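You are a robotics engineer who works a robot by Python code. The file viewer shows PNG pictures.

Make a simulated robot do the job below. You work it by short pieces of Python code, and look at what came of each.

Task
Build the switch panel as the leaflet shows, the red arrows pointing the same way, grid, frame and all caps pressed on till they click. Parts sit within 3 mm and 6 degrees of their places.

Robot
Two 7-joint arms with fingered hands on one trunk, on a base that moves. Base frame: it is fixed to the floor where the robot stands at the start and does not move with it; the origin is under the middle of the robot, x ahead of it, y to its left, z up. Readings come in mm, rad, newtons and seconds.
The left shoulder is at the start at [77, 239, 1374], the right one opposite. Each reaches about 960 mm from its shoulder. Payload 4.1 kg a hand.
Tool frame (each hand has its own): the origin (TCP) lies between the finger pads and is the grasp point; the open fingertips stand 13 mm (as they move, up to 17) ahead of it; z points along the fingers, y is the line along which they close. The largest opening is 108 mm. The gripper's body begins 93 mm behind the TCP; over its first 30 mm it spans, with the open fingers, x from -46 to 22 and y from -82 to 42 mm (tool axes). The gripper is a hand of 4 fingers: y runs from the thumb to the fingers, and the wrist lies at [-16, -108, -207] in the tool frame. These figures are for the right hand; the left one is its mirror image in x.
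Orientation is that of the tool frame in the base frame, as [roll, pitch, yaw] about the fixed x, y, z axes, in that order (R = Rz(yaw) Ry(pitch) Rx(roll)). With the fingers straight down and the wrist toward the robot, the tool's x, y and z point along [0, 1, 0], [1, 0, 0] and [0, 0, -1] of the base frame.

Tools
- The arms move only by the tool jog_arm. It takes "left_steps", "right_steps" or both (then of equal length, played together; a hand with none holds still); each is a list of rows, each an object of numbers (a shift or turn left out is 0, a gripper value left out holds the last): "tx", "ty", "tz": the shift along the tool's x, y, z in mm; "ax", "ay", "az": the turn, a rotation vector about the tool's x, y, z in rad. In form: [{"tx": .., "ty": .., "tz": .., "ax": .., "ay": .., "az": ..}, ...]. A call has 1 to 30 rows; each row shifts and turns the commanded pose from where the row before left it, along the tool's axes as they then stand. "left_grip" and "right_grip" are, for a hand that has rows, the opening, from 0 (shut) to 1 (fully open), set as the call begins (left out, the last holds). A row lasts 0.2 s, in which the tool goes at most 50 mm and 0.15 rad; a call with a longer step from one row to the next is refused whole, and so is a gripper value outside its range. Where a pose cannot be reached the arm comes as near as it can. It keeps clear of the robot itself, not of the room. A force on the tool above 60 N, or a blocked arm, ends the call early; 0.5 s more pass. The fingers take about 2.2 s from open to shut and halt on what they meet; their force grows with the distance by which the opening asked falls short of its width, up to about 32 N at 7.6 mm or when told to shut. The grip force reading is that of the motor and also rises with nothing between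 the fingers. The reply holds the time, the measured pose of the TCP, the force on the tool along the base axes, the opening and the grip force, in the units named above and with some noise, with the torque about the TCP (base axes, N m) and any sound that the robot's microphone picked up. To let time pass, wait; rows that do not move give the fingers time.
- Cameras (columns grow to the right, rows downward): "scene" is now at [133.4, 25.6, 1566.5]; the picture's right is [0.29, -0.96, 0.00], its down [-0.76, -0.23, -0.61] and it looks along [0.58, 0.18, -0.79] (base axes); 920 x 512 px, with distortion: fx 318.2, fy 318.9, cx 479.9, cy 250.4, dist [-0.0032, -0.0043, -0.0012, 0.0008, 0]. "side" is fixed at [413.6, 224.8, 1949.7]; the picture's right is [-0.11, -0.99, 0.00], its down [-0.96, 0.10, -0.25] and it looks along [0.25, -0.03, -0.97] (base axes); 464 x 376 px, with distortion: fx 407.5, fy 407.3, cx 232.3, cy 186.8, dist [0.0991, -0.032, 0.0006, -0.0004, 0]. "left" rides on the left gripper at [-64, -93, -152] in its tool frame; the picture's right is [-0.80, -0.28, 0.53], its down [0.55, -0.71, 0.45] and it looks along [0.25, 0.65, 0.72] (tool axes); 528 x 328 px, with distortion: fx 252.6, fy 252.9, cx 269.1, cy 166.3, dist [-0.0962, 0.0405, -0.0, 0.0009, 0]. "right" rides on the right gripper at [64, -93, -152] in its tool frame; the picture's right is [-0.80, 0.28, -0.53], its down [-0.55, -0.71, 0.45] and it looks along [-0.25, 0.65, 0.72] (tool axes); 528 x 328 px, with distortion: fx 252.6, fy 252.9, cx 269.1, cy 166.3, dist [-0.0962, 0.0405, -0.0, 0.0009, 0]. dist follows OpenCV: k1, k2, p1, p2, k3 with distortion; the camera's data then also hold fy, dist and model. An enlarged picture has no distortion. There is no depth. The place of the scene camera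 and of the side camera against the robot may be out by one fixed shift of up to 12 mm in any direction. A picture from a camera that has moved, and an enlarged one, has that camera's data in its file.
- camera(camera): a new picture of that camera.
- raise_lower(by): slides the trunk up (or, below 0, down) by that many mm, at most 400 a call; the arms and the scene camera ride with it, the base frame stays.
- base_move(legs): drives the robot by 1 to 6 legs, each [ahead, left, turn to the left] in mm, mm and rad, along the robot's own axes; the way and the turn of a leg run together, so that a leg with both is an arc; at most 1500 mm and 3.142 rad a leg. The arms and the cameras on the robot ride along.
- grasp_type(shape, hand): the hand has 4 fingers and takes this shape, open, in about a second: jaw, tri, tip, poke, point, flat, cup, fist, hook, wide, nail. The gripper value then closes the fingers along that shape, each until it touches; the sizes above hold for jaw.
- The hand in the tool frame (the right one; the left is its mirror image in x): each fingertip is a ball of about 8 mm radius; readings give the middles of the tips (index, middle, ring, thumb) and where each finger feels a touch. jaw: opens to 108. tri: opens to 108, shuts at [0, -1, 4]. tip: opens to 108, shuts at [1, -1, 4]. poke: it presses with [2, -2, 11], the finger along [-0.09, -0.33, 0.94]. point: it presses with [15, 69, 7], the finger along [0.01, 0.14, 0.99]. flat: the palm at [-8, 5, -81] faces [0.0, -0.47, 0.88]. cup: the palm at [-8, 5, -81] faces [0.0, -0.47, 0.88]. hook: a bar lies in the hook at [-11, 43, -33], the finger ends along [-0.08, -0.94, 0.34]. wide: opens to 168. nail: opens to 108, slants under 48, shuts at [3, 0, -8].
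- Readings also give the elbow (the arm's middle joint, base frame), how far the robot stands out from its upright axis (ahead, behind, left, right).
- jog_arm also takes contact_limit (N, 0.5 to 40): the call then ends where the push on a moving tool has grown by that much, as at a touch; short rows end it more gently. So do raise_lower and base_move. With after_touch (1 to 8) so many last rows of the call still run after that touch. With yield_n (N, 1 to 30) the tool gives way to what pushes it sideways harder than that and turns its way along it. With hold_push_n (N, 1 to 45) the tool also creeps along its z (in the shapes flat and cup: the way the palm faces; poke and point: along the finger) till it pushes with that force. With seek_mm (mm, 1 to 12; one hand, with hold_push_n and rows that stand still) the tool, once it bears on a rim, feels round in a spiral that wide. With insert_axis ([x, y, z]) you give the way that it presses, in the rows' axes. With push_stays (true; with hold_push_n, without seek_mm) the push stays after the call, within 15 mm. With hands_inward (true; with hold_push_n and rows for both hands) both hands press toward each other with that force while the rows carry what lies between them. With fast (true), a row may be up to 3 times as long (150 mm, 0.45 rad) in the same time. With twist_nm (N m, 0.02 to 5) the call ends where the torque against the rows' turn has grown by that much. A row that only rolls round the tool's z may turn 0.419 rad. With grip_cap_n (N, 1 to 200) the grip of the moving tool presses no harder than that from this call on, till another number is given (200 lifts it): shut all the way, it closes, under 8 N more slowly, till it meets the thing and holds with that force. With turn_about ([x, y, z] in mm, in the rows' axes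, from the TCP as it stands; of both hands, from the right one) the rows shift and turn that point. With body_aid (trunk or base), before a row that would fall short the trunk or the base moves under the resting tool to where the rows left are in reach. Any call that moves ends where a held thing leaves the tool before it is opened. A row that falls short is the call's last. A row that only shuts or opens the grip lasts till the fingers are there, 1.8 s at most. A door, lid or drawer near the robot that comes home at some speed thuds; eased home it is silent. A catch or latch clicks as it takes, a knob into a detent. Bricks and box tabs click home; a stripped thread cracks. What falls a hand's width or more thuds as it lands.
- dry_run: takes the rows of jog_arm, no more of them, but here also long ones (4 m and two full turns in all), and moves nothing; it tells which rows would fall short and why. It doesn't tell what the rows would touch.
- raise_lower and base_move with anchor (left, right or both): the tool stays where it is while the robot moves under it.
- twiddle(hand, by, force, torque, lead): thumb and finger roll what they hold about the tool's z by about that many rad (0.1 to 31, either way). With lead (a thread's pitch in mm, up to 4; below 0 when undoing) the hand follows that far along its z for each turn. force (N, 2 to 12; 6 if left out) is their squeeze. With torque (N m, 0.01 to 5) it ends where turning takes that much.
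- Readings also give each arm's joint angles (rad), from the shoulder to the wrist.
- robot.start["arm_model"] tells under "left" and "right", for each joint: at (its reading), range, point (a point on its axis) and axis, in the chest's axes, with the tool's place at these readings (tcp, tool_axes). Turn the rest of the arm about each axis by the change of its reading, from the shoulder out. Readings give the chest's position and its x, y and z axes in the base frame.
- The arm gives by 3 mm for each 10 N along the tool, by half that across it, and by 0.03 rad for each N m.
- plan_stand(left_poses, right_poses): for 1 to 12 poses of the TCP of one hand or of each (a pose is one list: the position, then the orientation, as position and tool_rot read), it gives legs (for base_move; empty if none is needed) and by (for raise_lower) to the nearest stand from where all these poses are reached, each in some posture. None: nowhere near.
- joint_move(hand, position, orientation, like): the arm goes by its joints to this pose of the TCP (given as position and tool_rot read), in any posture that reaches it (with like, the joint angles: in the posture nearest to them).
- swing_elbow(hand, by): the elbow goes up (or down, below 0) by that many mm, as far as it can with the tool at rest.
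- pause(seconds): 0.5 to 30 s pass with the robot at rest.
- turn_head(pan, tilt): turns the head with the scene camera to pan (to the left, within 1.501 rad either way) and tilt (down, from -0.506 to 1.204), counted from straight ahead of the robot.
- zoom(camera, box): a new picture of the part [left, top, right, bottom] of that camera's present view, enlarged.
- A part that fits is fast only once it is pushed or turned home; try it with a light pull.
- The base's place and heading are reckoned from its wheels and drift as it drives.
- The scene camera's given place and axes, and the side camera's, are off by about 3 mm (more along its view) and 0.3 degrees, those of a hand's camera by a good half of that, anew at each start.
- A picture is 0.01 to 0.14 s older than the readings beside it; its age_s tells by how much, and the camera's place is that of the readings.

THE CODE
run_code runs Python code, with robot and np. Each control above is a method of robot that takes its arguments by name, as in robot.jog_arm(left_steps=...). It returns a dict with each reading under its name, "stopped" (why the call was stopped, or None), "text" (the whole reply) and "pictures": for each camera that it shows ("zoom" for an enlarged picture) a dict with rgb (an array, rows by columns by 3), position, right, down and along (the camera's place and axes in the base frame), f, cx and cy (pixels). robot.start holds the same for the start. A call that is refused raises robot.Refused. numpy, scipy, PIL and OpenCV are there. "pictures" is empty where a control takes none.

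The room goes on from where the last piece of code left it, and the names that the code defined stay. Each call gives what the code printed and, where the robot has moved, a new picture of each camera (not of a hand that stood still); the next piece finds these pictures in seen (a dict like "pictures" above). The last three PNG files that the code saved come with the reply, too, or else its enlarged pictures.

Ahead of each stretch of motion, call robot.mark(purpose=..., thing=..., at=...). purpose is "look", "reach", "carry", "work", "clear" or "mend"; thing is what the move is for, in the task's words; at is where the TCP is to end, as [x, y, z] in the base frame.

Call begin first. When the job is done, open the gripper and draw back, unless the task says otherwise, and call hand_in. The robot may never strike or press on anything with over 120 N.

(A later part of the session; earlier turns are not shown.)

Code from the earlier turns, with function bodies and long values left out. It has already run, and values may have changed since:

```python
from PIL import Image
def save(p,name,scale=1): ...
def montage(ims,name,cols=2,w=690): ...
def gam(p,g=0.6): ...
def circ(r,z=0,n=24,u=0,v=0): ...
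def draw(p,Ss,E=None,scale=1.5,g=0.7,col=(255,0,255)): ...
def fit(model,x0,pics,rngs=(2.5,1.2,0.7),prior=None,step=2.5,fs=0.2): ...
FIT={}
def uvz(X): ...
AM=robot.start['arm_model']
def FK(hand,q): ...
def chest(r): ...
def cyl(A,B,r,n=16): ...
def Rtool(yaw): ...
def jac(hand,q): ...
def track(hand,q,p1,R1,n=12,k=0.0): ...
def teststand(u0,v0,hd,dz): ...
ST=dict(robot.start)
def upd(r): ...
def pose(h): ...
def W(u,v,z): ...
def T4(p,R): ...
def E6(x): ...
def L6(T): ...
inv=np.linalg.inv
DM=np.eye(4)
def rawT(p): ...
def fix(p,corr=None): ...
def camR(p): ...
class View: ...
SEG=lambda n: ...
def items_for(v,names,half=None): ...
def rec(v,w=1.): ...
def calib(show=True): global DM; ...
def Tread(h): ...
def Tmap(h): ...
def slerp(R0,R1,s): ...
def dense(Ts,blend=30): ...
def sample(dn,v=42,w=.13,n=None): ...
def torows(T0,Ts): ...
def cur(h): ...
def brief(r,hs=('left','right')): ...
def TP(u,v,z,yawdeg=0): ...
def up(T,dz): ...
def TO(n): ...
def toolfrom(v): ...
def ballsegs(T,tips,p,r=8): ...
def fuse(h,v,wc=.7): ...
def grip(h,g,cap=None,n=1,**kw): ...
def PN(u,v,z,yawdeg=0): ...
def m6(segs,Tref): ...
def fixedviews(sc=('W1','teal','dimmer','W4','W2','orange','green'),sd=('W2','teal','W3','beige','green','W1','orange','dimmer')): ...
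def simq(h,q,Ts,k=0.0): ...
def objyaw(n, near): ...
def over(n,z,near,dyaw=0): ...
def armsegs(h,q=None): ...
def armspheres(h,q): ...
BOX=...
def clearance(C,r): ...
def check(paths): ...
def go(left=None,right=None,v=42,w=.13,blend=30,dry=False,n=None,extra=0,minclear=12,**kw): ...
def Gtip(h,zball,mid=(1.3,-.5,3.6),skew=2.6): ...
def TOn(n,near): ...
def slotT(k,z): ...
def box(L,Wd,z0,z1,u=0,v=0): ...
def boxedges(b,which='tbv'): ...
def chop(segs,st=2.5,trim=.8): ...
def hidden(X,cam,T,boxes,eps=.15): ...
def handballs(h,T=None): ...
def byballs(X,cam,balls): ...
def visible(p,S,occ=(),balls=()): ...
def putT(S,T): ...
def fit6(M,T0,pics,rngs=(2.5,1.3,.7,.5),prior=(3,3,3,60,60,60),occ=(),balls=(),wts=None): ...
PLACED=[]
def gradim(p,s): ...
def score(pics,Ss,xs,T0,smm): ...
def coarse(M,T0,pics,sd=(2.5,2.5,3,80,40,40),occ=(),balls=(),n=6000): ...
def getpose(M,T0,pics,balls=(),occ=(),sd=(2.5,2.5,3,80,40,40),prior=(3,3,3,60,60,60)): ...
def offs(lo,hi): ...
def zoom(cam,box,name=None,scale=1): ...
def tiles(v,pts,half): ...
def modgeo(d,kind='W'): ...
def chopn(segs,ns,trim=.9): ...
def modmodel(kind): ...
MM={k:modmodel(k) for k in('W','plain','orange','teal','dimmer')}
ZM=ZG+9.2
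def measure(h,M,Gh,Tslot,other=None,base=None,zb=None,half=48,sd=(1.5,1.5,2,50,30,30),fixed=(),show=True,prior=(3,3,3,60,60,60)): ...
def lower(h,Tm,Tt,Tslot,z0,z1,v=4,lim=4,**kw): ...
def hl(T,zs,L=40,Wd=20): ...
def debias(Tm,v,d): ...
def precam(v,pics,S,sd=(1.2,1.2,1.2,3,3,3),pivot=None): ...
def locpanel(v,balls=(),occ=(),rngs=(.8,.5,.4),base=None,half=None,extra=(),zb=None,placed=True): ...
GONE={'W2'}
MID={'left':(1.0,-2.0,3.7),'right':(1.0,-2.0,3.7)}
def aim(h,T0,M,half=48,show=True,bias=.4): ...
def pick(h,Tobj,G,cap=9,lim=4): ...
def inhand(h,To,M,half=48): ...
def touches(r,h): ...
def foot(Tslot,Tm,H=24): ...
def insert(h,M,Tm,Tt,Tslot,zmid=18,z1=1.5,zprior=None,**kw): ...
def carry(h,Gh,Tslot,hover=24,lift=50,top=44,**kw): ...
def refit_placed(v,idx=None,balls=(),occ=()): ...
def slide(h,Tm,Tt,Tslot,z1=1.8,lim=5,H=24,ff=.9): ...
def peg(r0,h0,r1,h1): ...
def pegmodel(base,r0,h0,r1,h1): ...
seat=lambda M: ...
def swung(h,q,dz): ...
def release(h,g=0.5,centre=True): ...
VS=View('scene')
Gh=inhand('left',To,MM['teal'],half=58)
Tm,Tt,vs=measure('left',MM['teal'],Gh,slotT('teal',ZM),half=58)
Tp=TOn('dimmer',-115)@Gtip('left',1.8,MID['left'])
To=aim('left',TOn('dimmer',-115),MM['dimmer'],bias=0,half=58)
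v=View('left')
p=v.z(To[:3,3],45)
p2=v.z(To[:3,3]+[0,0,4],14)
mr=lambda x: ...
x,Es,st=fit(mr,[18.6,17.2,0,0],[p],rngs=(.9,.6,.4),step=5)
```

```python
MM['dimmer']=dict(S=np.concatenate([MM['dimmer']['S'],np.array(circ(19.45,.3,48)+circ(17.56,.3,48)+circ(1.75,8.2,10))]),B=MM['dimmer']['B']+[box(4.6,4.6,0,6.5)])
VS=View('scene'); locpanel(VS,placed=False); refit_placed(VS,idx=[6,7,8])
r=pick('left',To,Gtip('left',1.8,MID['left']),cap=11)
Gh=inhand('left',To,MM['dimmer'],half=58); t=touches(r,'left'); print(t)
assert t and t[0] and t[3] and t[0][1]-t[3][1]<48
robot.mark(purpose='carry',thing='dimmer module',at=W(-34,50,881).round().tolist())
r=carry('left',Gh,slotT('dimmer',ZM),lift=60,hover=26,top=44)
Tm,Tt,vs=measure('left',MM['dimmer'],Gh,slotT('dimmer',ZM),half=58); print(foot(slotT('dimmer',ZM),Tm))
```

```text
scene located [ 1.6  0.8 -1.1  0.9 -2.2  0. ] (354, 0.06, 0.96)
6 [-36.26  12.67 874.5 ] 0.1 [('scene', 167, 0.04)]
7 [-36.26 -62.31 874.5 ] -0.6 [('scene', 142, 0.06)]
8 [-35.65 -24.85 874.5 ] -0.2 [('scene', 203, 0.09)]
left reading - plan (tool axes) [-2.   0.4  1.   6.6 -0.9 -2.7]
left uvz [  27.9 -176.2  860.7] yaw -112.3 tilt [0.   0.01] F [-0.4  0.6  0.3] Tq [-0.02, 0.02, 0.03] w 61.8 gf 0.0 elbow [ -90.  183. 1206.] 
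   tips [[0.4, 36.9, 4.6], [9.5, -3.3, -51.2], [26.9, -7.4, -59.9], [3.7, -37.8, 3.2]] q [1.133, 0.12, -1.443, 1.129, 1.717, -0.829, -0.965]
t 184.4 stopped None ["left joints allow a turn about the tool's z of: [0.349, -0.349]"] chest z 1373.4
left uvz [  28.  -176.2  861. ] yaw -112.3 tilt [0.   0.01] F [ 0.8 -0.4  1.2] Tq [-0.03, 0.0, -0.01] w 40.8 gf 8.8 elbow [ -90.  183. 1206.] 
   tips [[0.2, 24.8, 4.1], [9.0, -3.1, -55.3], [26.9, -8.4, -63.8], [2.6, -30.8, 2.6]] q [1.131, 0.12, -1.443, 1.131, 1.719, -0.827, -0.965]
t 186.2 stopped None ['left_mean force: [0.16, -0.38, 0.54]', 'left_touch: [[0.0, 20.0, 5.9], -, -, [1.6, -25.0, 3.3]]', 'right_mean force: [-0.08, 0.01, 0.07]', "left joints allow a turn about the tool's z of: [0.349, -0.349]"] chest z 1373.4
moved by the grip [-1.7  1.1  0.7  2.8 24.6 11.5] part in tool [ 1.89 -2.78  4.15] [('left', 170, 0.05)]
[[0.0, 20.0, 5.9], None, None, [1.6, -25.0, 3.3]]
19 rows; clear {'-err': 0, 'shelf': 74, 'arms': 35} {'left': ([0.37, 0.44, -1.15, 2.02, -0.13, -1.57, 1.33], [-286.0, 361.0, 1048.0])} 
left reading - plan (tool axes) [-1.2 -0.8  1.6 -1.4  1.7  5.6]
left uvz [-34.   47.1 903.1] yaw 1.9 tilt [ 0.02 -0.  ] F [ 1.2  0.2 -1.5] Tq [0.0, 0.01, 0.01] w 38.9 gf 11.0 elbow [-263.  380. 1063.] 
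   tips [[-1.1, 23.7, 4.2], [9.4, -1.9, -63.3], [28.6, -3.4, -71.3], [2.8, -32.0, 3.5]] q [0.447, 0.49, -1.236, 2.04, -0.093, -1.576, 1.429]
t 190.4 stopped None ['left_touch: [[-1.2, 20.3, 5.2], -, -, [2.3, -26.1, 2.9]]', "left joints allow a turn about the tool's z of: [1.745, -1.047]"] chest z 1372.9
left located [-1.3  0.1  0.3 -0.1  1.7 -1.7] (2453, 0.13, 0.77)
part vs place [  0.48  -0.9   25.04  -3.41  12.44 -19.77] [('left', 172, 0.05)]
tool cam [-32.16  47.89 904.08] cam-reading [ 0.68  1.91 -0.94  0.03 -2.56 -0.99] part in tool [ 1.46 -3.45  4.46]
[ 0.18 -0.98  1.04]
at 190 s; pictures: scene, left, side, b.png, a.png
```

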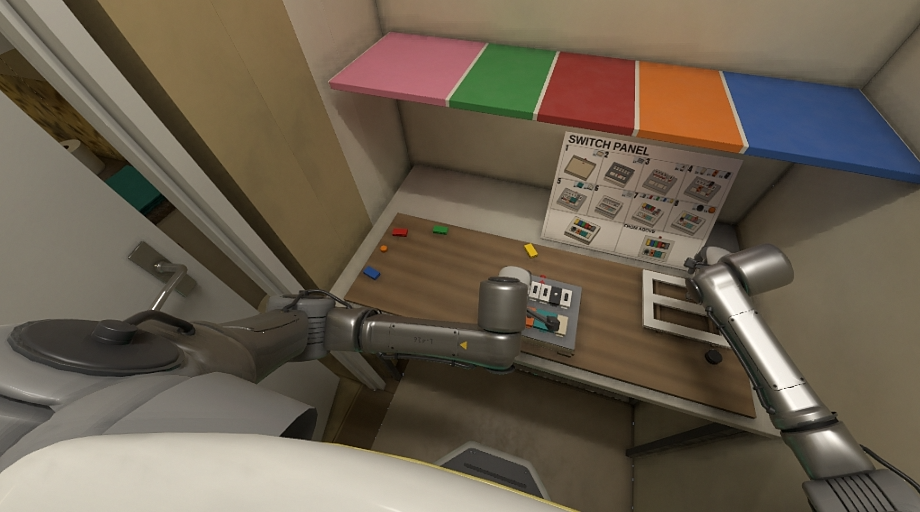

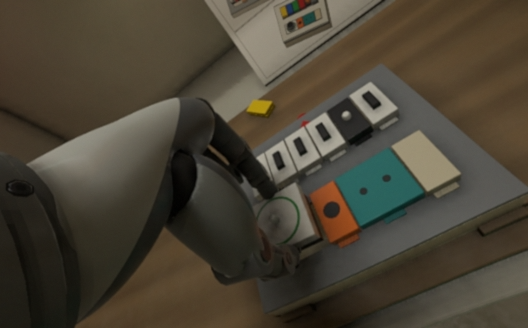

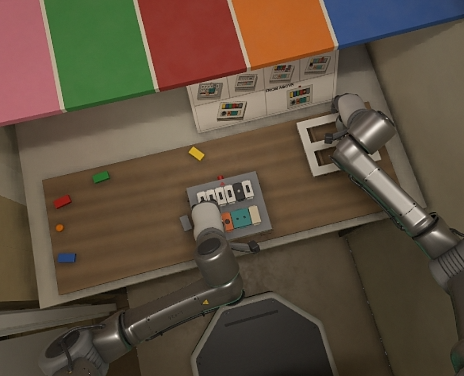

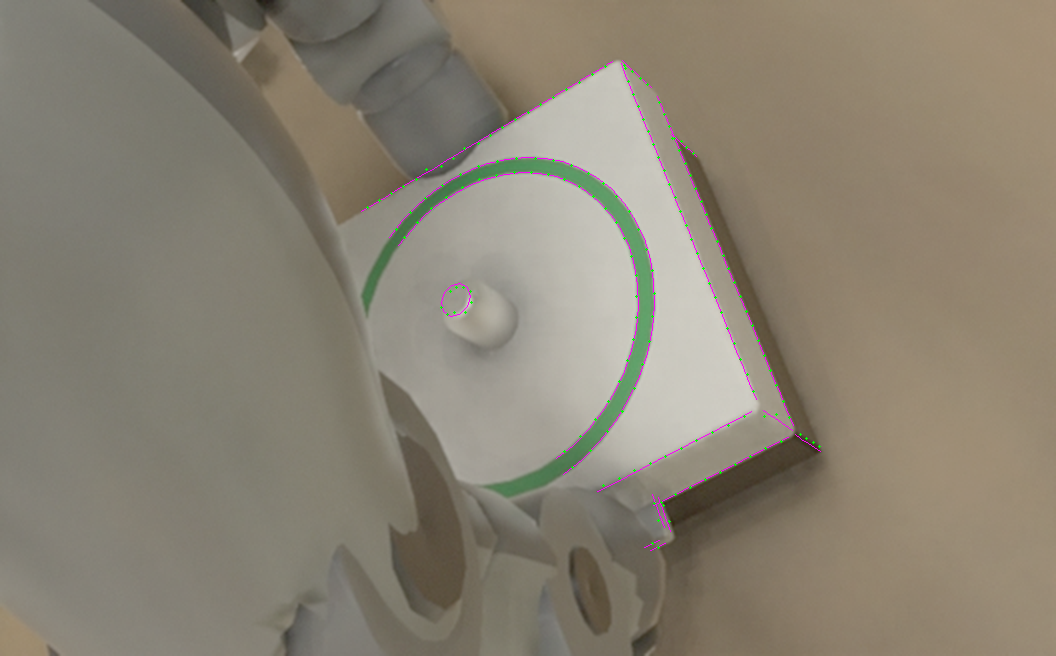

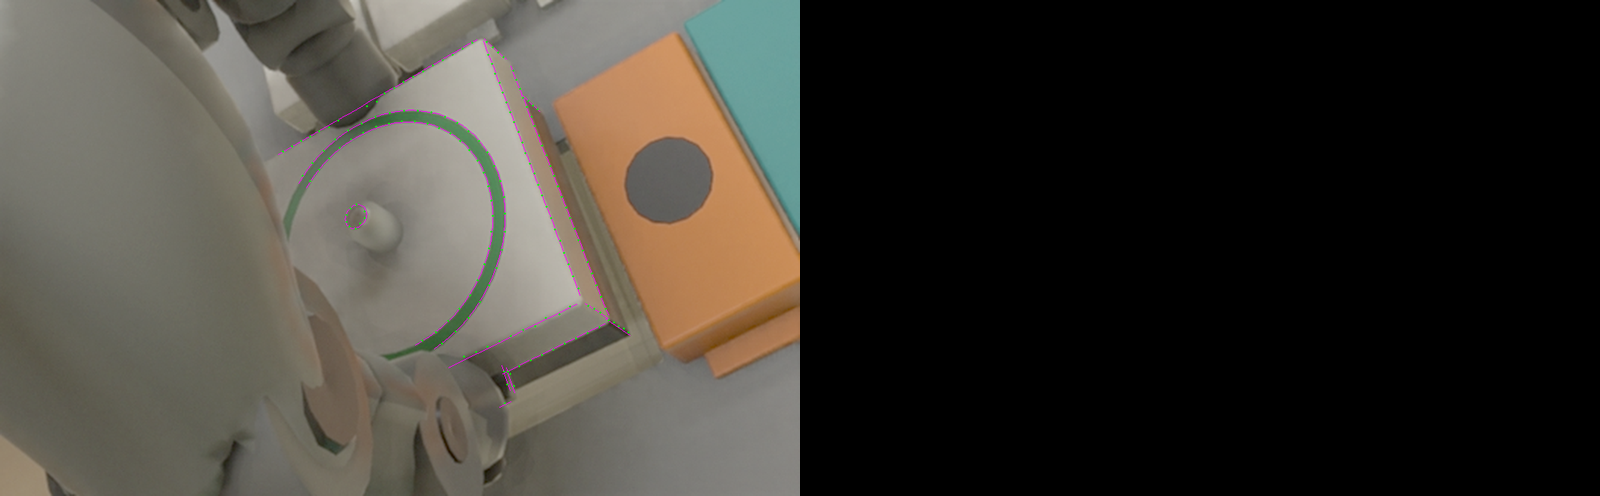

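```python
rec(vs[0])
Tm,Tt,vs=insert('left',MM['dimmer'],Tm,Tt,slotT('dimmer',ZM),half=58)
r=slide('left',Tm,Tt,slotT('dimmer',ZM),ff=.3,z1=2.3)
```

```text
left reading - plan (tool axes) [ 0.6 -1.4  0.3  4.5 -2.4  3.6]
left uvz [-34.1  49.4 896.7] yaw 2.9 tilt [ 0.03 -0.  ] F [-0.5  0.8 -0.5] Tq [-0.01, 0.0, 0.0] w 38.6 gf 11.5 elbow [-268.  379. 1062.] 
   tips [[0.5, 23.5, 4.5], [9.4, -1.9, -63.3], [28.6, -3.4, -71.3], [2.7, -30.9, 2.8]] q [0.433, 0.485, -1.239, 2.021, -0.119, -1.566, 1.447]
t 191.9 stopped None ['left_touch: [[0.3, 20.6, 5.6], -, -, [2.3, -26.2, 3.1]]', "left joints allow a turn about the tool's z of: [1.92, -1.047]"] chest z 1372.8
left located [-0.6  0.3  0.5 -0.5  0.5 -0.1] (2530, 0.13, 0.75)
part vs place [ 0.25  0.73 18.07 -1.21  2.22 18.32] [('left', 170, 0.06)]
tool cam [-32.56  49.17 897.06] cam-reading [-0.29  1.53 -0.32 -1.66 -2.29 -2.36] part in tool [ 1.87 -3.27  4.38]
foot [ 0.16  0.67 -5.87] rot [-1.21  2.22 18.32]
left reading - plan (tool axes) [ 0.9 -1.5 -0.6 -3.3  4.2  4.4]
left uvz [-34.   49.3 881.8] yaw 2.8 tilt [ 0.03 -0.  ] F [-2.8  0.2 -0.1] Tq [-0.02, 0.05, 0.04] w 38.6 gf 11.5 elbow [-276.  377. 1059.] 
   tips [[0.4, 22.4, 4.2], [9.4, -1.9, -63.3], [28.6, -3.4, -71.3], [3.0, -32.2, 3.6]] q [0.419, 0.478, -1.251, 1.979, -0.141, -1.527, 1.456]
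t 193.6 stopped None ['left_touch: [[0.8, 18.6, 5.6], -, -, [4.1, -27.0, 2.6]]', "left joints allow a turn about the tool's z of: [1.92, -1.047]"] chest z 1372.8
went down 14.9 of 15.8
at 194 s; pictures: scene, left, side, a.png
```

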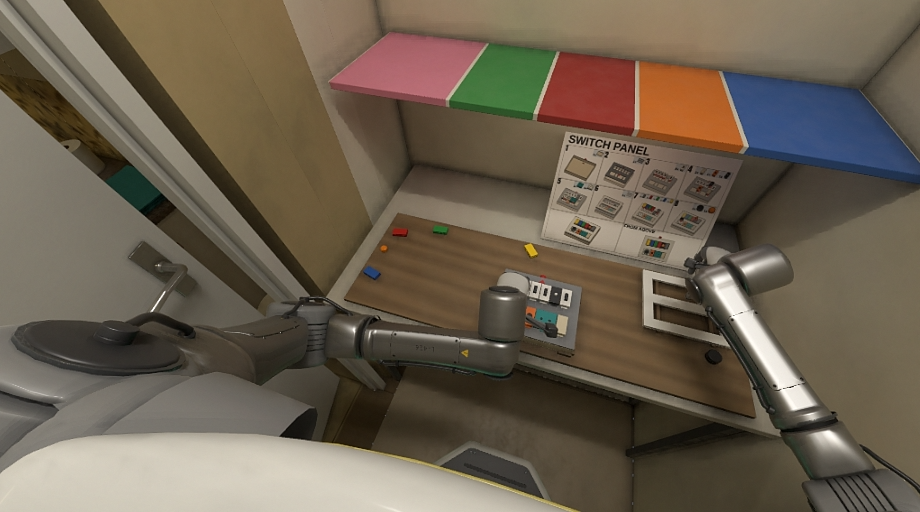

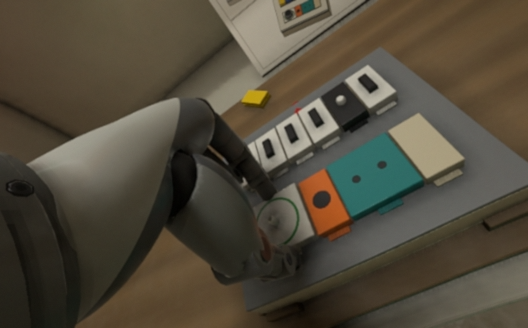

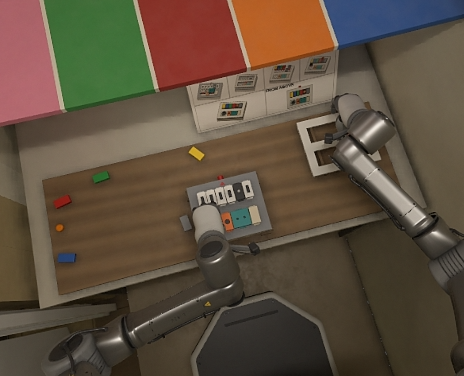

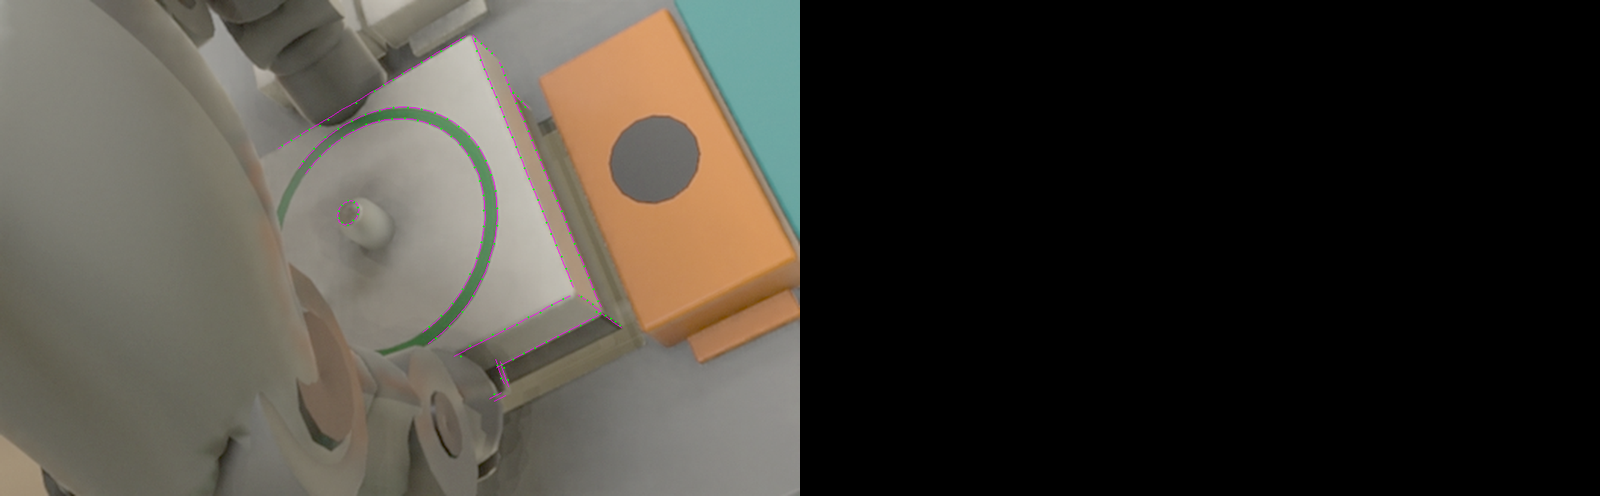

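```python
import inspect
print(BOX, GONE, MID, list(FIT), list(MM))
print(ST['text'])
p=robot.camera(camera='scene')['pictures']['scene']; save(p,'a.png',1.5)
p=robot.camera(camera='side')['pictures']['side']; save(p,'b.png',2.5)
p=robot.camera(camera='left')['pictures']['left']; save(p,'c.png',2)
```

```text
{'leftwall': ([-130, 540, 0], [600, 900, 2500]), 'jamb': ([-172, 556, 0], [-120, 900, 2500]), 'door': ([-1200, 720, 0], [-100, 900, 2500]), 'rightwall': ([-2000, -900, 0], [600, -540, 2500]), 'shelf': ([172, -540, 1212], [480, 540, 1240]), 'table': ([-128, -550, 0], [480, 540, 835]), 'leaflet0': ([237.61, -392, 820], [420, 36, 850]), 'leaflet1': ([254.56, -392, 850], [420, 36, 880]), 'leaflet2': ([271.51, -392, 880], [420, 36, 910]), 'leaflet3': ([288.46, -392, 910], [420, 36, 940]), 'leaflet4': ([305.40999999999997, -392, 940], [420, 36, 970]), 'leaflet5': ([322.36, -392, 970], [420, 36, 1000]), 'leaflet6': ([339.31, -392, 1000], [420, 36, 1030]), 'leaflet7': ([356.26, -392, 1030], [420, 36, 1060]), 'leaflet8': ([373.21, -392, 1060], [420, 36, 1090])} {'W2', 'W1', 'W3', 'teal', 'orange', 'W5', 'black', 'W4', 'beige'} {'left': (1.3, -2, 3.7), 'right': (0.6, -2, 3.7)} ['W1', 'W2', 'W3', 'W4', 'W5', 'beige', 'orange', 'black', 'teal', 'dimmer', 'yellow', 'grey', 'green', 'red', 'blue', 'grid', 'tray', 'frame'] ['W', 'plain', 'orange', 'teal', 'dimmer', 'black']
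time_s: 193.6
left_position: [591.7, 258.6, 881.4]
left_tool_rot: [3.109, 0.004, 1.765]
left_wrist_force: [-2.8, -0.2, -0.1]
left_ft_torque: [-0.02, 0.05, 0.04]
left_gripper_width: 38.6
left_gripper_force: 11.5
left_shape: tip
left_fingertips: [[0.4, 22.4, 4.2], [9.4, -1.9, -63.3], [28.6, -3.4, -71.3], [3.0, -32.2, 3.6]]
left_touch: [[0.8, 18.6, 5.6], -, -, [4.1, -27.0, 2.6]]
left_joint angles: [0.419, 0.478, -1.251, 1.979, -0.141, -1.527, 1.456]
left_elbow: [305.6, 547.3, 1058.7]
right_position: [828.7, -101.0, 898.2]
right_tool_rot: [-3.141, -0.004, 1.521]
right_wrist_force: [0.8, 0.1, -0.3]
right_ft_torque: [0.01, 0.0, -0.03]
right_gripper_width: 62.6
right_gripper_force: 0.1
right_shape: tip
right_fingertips: [[0.2, 37.7, 4.0], [-9.8, -3.8, -50.8], [-26.8, -6.7, -60.5], [-4.0, -38.8, 2.4]]
right_joint angles: [0.339, 0.56, -0.449, 1.618, 0.218, -1.176, 0.764]
right_elbow: [409.1, -248.0, 1073.7]
left joints allow a turn about the tool's z of: [1.92, -1.047]
trunk travel left (down, up): [-880.0, 60.0]
robot x, y, heading: [119.5, 132.1, 0.142]
stands out: [727.0, 289.0, 444.0, 506.0]
chest position: [126.5, 136.5, 1372.8]
chest axes: [[0.9896, 0.1435, -0.003], [-0.1435, 0.9896, 0.0007], [0.003, -0.0002, 1.0]]
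head pan, tilt: [0.297, 0.913]
at 194 s; pictures: a.png, b.png, c.png
```

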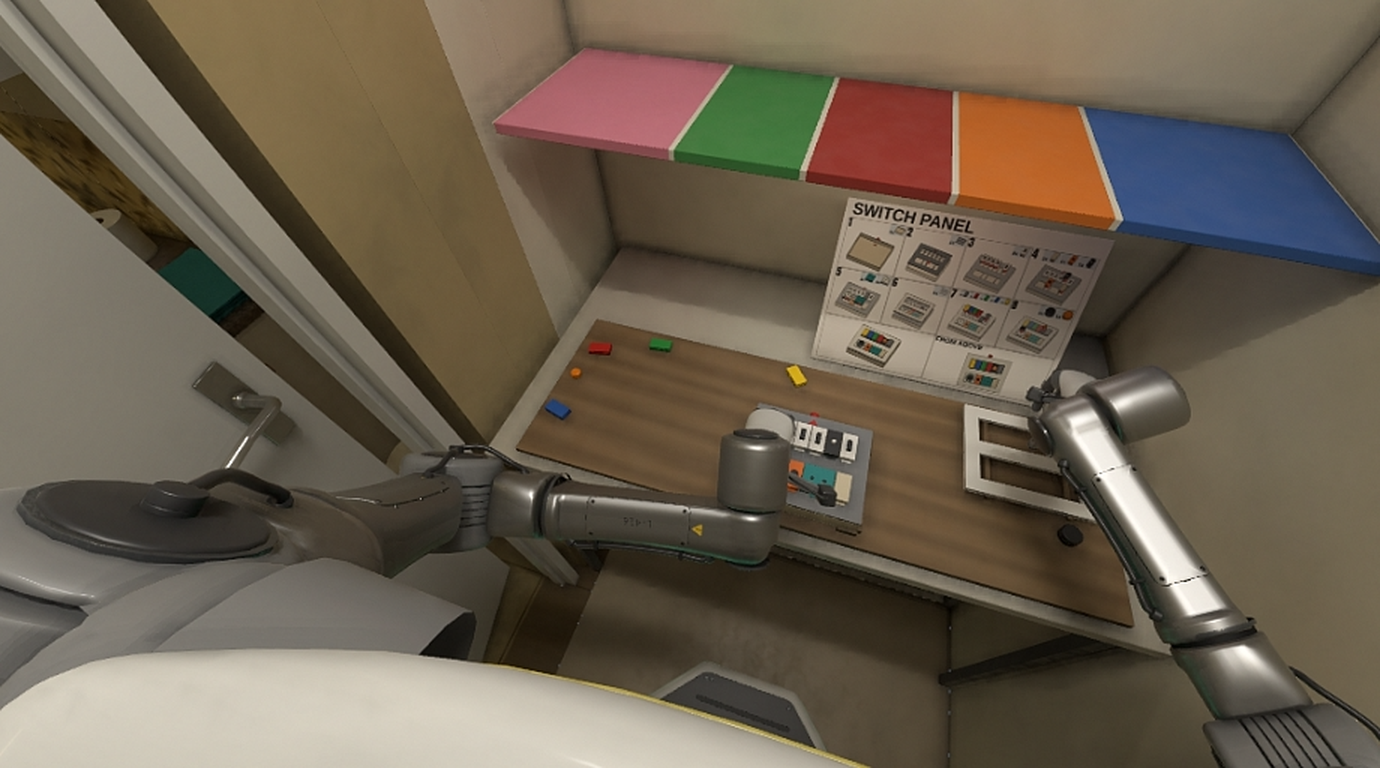

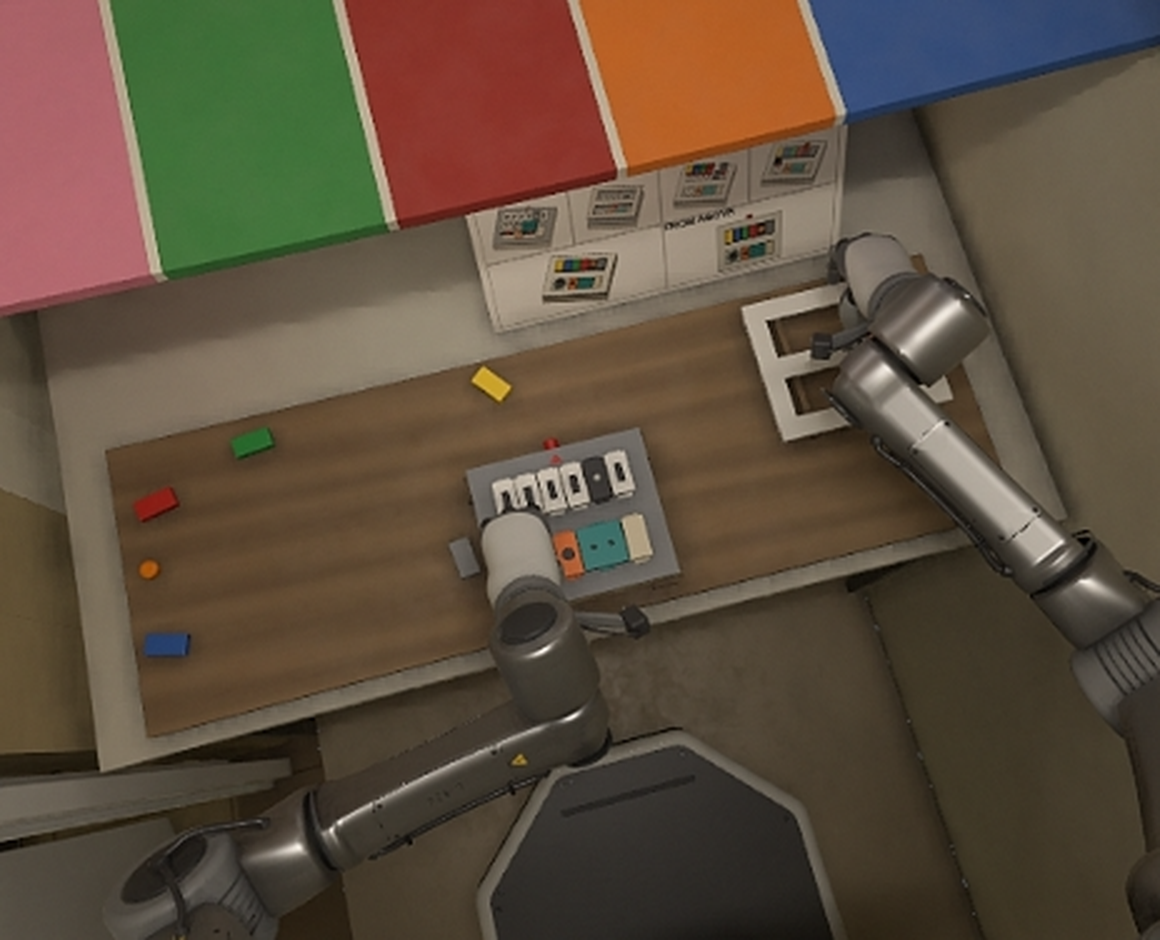

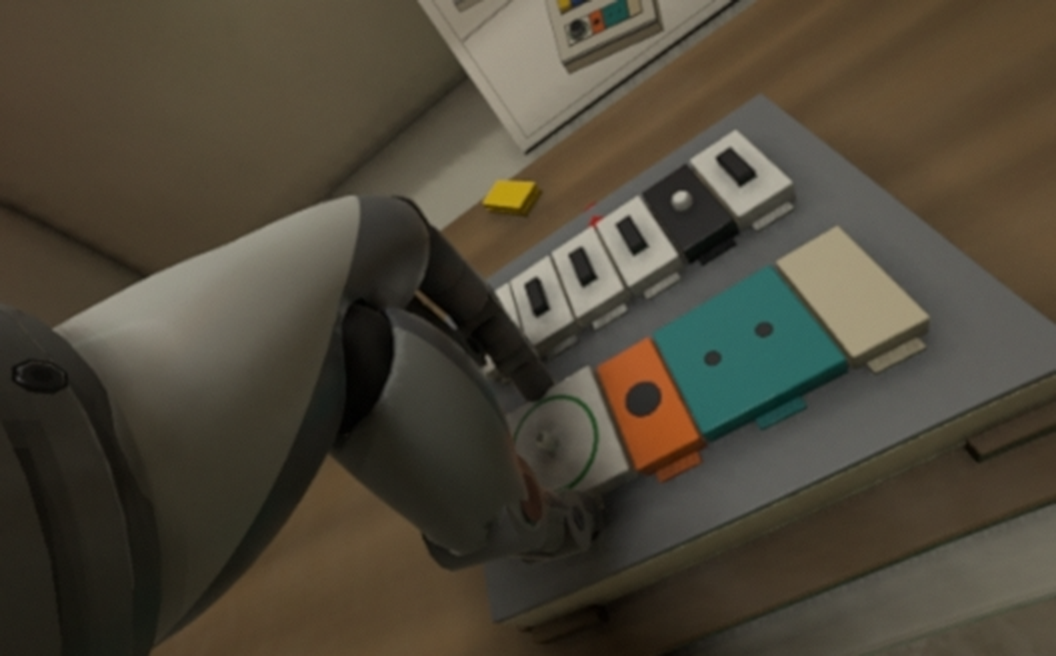

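```python
def tryseq(h,wps,q=None,v=42,w=.13,blend=30,T0=None,show=True):
    """offline: follow waypoints from q/T0, give worst clearance & end joints"""
    q=np.array(ST[h+'_joint angles']) if q is None else np.array(q); T0=cur(h) if T0 is None else T0
    P=sample(dense([T0]+list(wps),blend),v,w); cp,cR=chest(ST); worst={}; err=0; rng=np.array(AM[h]['range']); jm=9
    for T in P:
        T=DM@T; q,e,_,_=track(h,q,cR.T@(T[:3,3]-cp),cR.T@T[:3,:3],n=2,k=.01); err=max(err,e)
        sp=armspheres(h,q); jm=min(jm,(q-rng[:,0]).min(),(rng[:,1]-q).min())
        for n,d in clearance(*sp).items():
            if n!='table': worst[n]=min(worst.get(n,1e9),d)
    if show: print(len(P),'rows err %.1f jm %.2f'%(err,jm),{n:round(float(d)) for n,d in worst.items() if d<80},q.round(2),'elbow',sp[0][4].round())
    return q
T0=cur('left')
for name,u,v_,yaws in (('green',181.2,321.5,(-83,97,7)),('red',138.3,434,(103,13,-77)),('blue',-15.6,444.6,(75,-15)),('grey',-5.3,122.7,(7.5,)),('oknob',68,450,(0,30,60))):
    for y in yaws:
        print(name,y,end=': '); tryseq('left',[up(T0,45),TP(u,v_,900,y),TP(u,v_,846,y)])
```

```text
green -83: 16 rows err 0.0 jm 0.42 {'leftwall': -30, 'jamb': -34, 'shelf': 19} [ 0.97  0.6  -1.04  0.54  2.02 -1.16 -1.65] elbow [-111.  372. 1219.]
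green 97: 17 rows err 0.0 jm 0.12 {'shelf': 52} [ 0.76  0.21 -0.51  0.73  0.   -1.66  2.09] elbow [-150.  259. 1119.]
green 7: 12 rows err 0.0 jm 0.41 {'leftwall': 37, 'jamb': 18} [ 0.55  0.74 -0.94  1.39  0.35 -0.85  1.08] elbow [-231.  454. 1138.]
red 103: 17 rows err 0.0 jm 0.11 {'leftwall': 55, 'shelf': 61} [ 0.62  0.37 -0.41  0.91  0.01 -1.7   2.05] elbow [-188.  333. 1100.]
red 13: 14 rows err 0.0 jm 0.40 {'leftwall': 24, 'jamb': 16} [ 0.42  0.91 -0.86  1.44  0.39 -0.78  1.1 ] elbow [-283.  510. 1158.]
red -77: 15 rows err 0.0 jm 0.40 {'leftwall': -54, 'jamb': -53, 'shelf': 36} [ 0.88  0.79 -1.05  0.62  2.13 -1.16 -1.7 ] elbow [-150.  443. 1225.]
blue 75: 14 rows err 0.0 jm 0.21 {'leftwall': 42} [ 0.1   0.65 -0.5   1.74 -0.01 -1.68  1.83] elbow [-380.  451. 1064.]
blue -15: 14 rows err 0.0 jm 0.33 {'leftwall': -2, 'jamb': 14, 'door': 37} [ 0.19  1.27 -1.    1.76  0.31 -0.35  0.97] elbow [-380.  589. 1242.]
grey 7.5: 6 rows err 0.0 jm 0.40 {} [ 0.35  0.57 -1.13  1.89 -0.09 -1.37  1.43] elbow [-296.  409. 1065.]
oknob 0: 14 rows err 0.0 jm 0.39 {'leftwall': 20, 'jamb': 11, 'door': 64} [ 0.3   1.1  -0.92  1.61  0.41 -0.58  1.01] elbow [-335.  557. 1197.]
oknob 30: 14 rows err 0.0 jm 0.39 {'leftwall': 35, 'jamb': 46} [ 0.24  0.93 -0.75  1.64  0.2  -1.03  1.41] elbow [-341.  522. 1142.]
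oknob 60: 14 rows err 0.0 jm 0.37 {'leftwall': 38, 'jamb': 78} [ 0.27  0.72 -0.62  1.56  0.1  -1.43  1.68] elbow [-320.  467. 1095.]
at 194 s; pictures: none, as the robot has not moved
```

```python
robot.mark(purpose='clear',thing='dimmer module',at=list((DM@up(cur('left'),45))[:3,3]))
r=release('left',.5)
GONE.add('dimmer')
v=View('left'); balls=handballs('left',toolfrom(v)); Td=slotT('dimmer',ZM)
locpanel(v,balls,[(Td,MM['dimmer']['B'])])
Tm,st,ims=getpose(seat(MM['dimmer']),Td,[v.z(Td[:3,3],55)],balls=handballs('left',toolfrom(v)),occ=[(T,M['B']) for T,M in PLACED],sd=(1,1,1.5,30,30,20))
print(L6(inv(Td)@Tm),st); save(ims[0],'b.png')
```

```text
left uvz [-37.7  49.  882.4] yaw 2.9 tilt [ 0.04 -0.  ] F [ 0.7  0.5 -0.6] Tq [0.0, -0.01, 0.02] w 54.4 gf 0.0 elbow [-276.  375. 1055.] 
   tips [[0.2, 33.4, 4.7], [9.7, -3.6, -57.6], [26.4, -6.9, -67.5], [4.4, -37.7, 2.3]] q [0.412, 0.478, -1.255, 1.991, -0.152, -1.538, 1.456]
t 194.7 stopped None ["left joints allow a turn about the tool's z of: [6.283, -1.047]"] chest z 1372.9
left located [ 1.3 -1.3 -0.5 -1.4 -1.6 -2. ] (2533, 0.14, 0.76)
[-0.74  0.4   0.64  5.72  9.77  7.21] [('left', 167, 0.05)]
at 195 s; pictures: scene, left, side, b.png
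```

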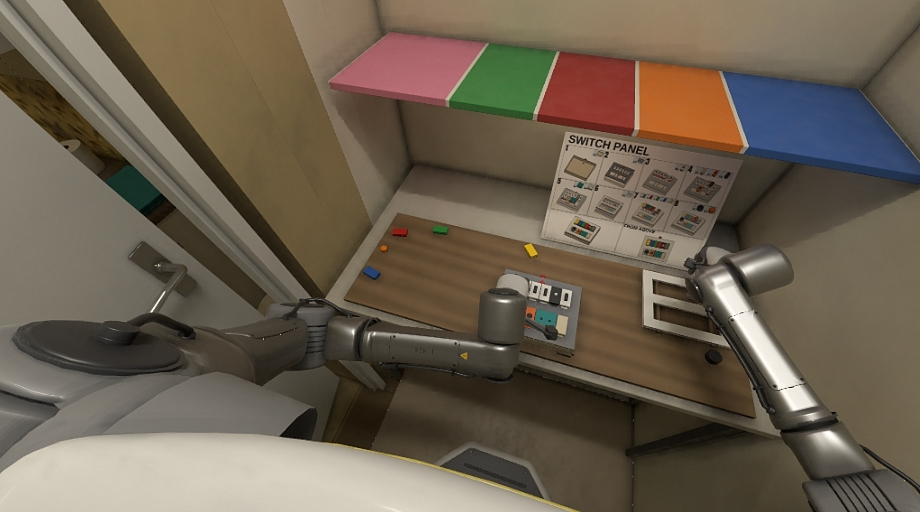

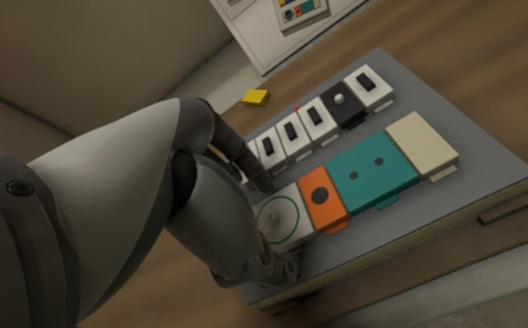

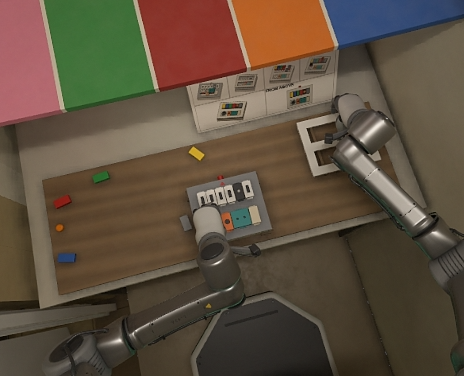

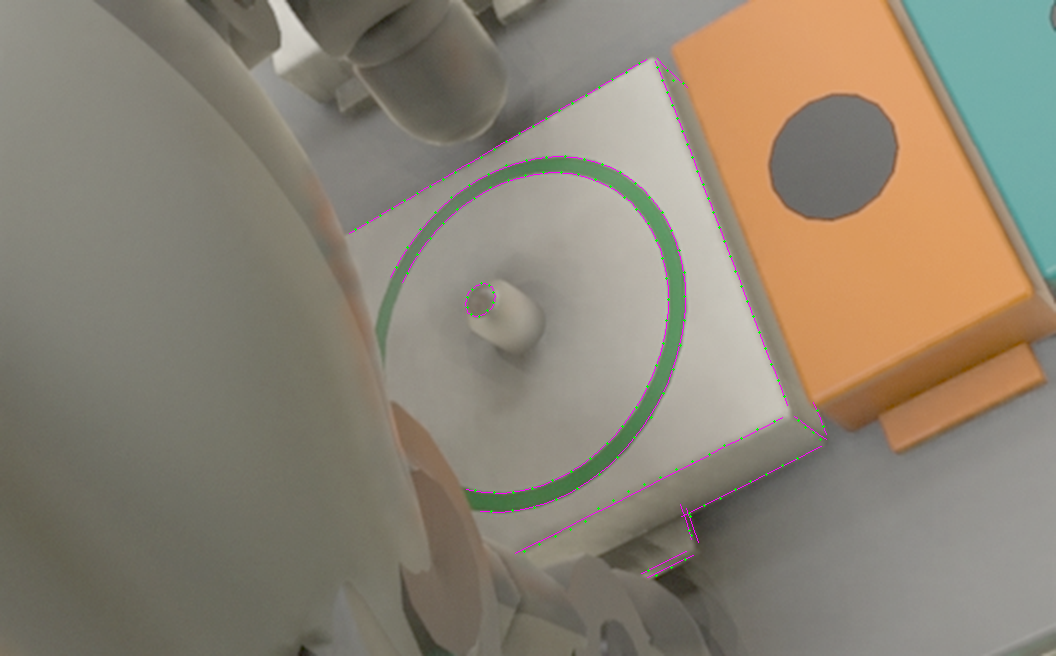

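```python
PLACED.append((slotT('dimmer',ZM),seat(MM['dimmer'])))
refit_placed(v,[9],balls=handballs('left',toolfrom(v)))
Tb=TOn('blue',75); Gl=Gtip('left',1.8,MID['left']); print(uvz(Tb[:3,3]))
Th=up(Tb@Gl,30); T0=cur('left')
robot.mark(purpose='reach',thing='blue rocker',at=list((DM@Th)[:3,3]))
r=go(left=[up(T0,45),up(Th,32),Th],blend=[22,20],extra=1)
```

```text
9 [-36.42  50.7  874.5 ] 0.2 [('left', 172, 0.05)]
[-15.57 444.56 841.16]
14 rows; clear {'-err': 0, 'leftwall': 40} {'left': ([0.11, 0.64, -0.45, 1.8, -0.0, -1.78, 1.81], [-373.0, 449.0, 1064.0])} 
left reading - plan (tool axes) [ 2.4 -0.7  1.4 -1.6  4.7  1.8]
left uvz [-16.4 446.  875.3] yaw 77.6 tilt [-0.  0.] F [ 0.4 -0.4 -0.3] Tq [-0.02, -0.07, -0.04] w 56.0 gf 0.0 elbow [-366.  477. 1083.] 
   tips [[0.3, 35.1, 4.3], [10.2, -4.5, -50.2], [27.1, -7.9, -59.6], [3.3, -34.9, 3.5]] q [0.138, 0.73, -0.553, 1.833, 0.086, -1.784, 1.927]
t 198.5 stopped None ["left joints allow a turn about the tool's z of: [1.92, -0.349]"] chest z 1372.4
at 199 s; pictures: scene, left, side, 834_zoom.png
```

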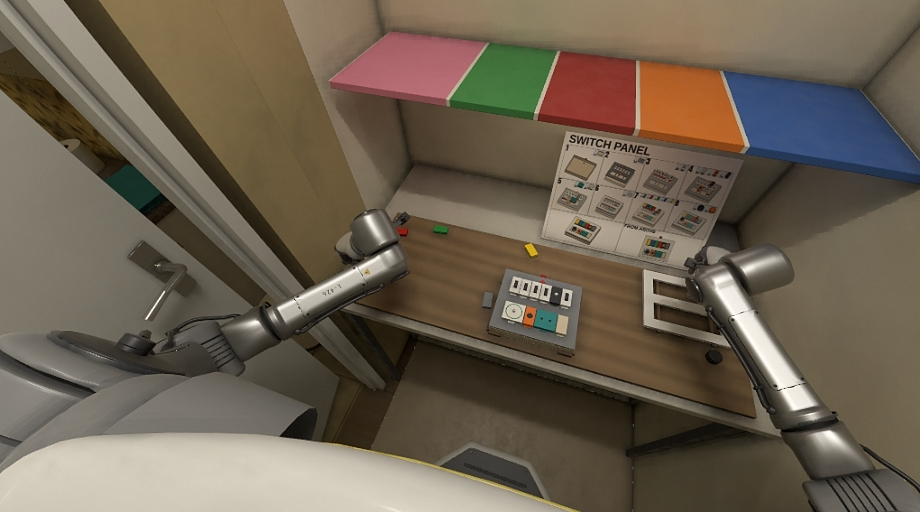

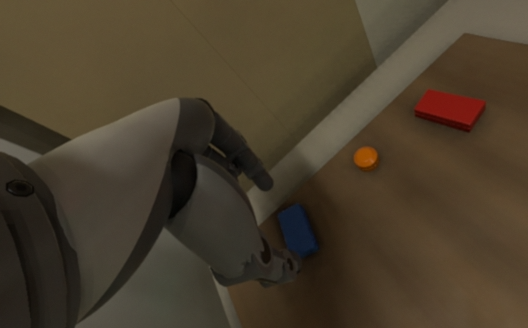

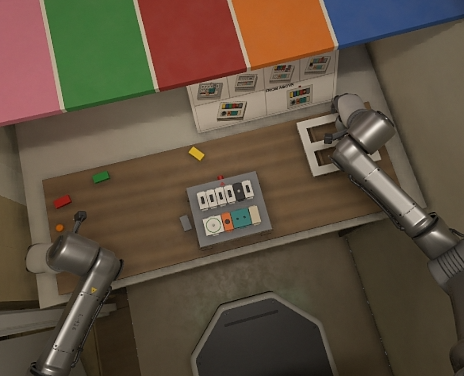

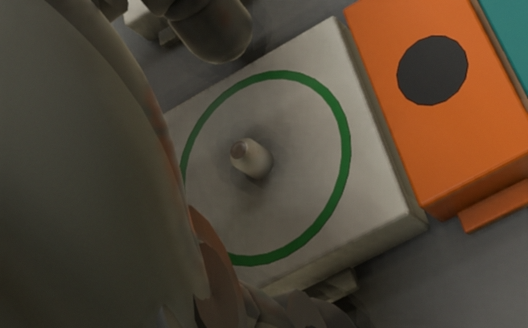

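```python
vs=View('scene'); vd=View('side'); vl=View('left'); vr=View('right')
a=vs.z(W(0,0,870),140); b=vd.z(W(0,0,870),130)
montage([gam(a,.7),gam(b,.7)],'a.png',2,800)
montage([gam(vl.z(FIT['blue'][:3],45),.55),gam(vl.z(FIT['red'][:3],45),.55),gam(vl.z(W(68,450,838),40),.55),gam(vr.full,.6)],'b.png',2,750)
lf=vs.box([545,190,735,275]); save(gam(lf,.7),'c.png',1.6) if False else Image.fromarray(gam(lf,.7)).resize((int(lf['rgb'].shape[1]*1.6),int(lf['rgb'].shape[0]*1.6)),Image.LANCZOS).save('c.png')
```

```text
at 199 s; pictures: a.png, b.png, c.png
```

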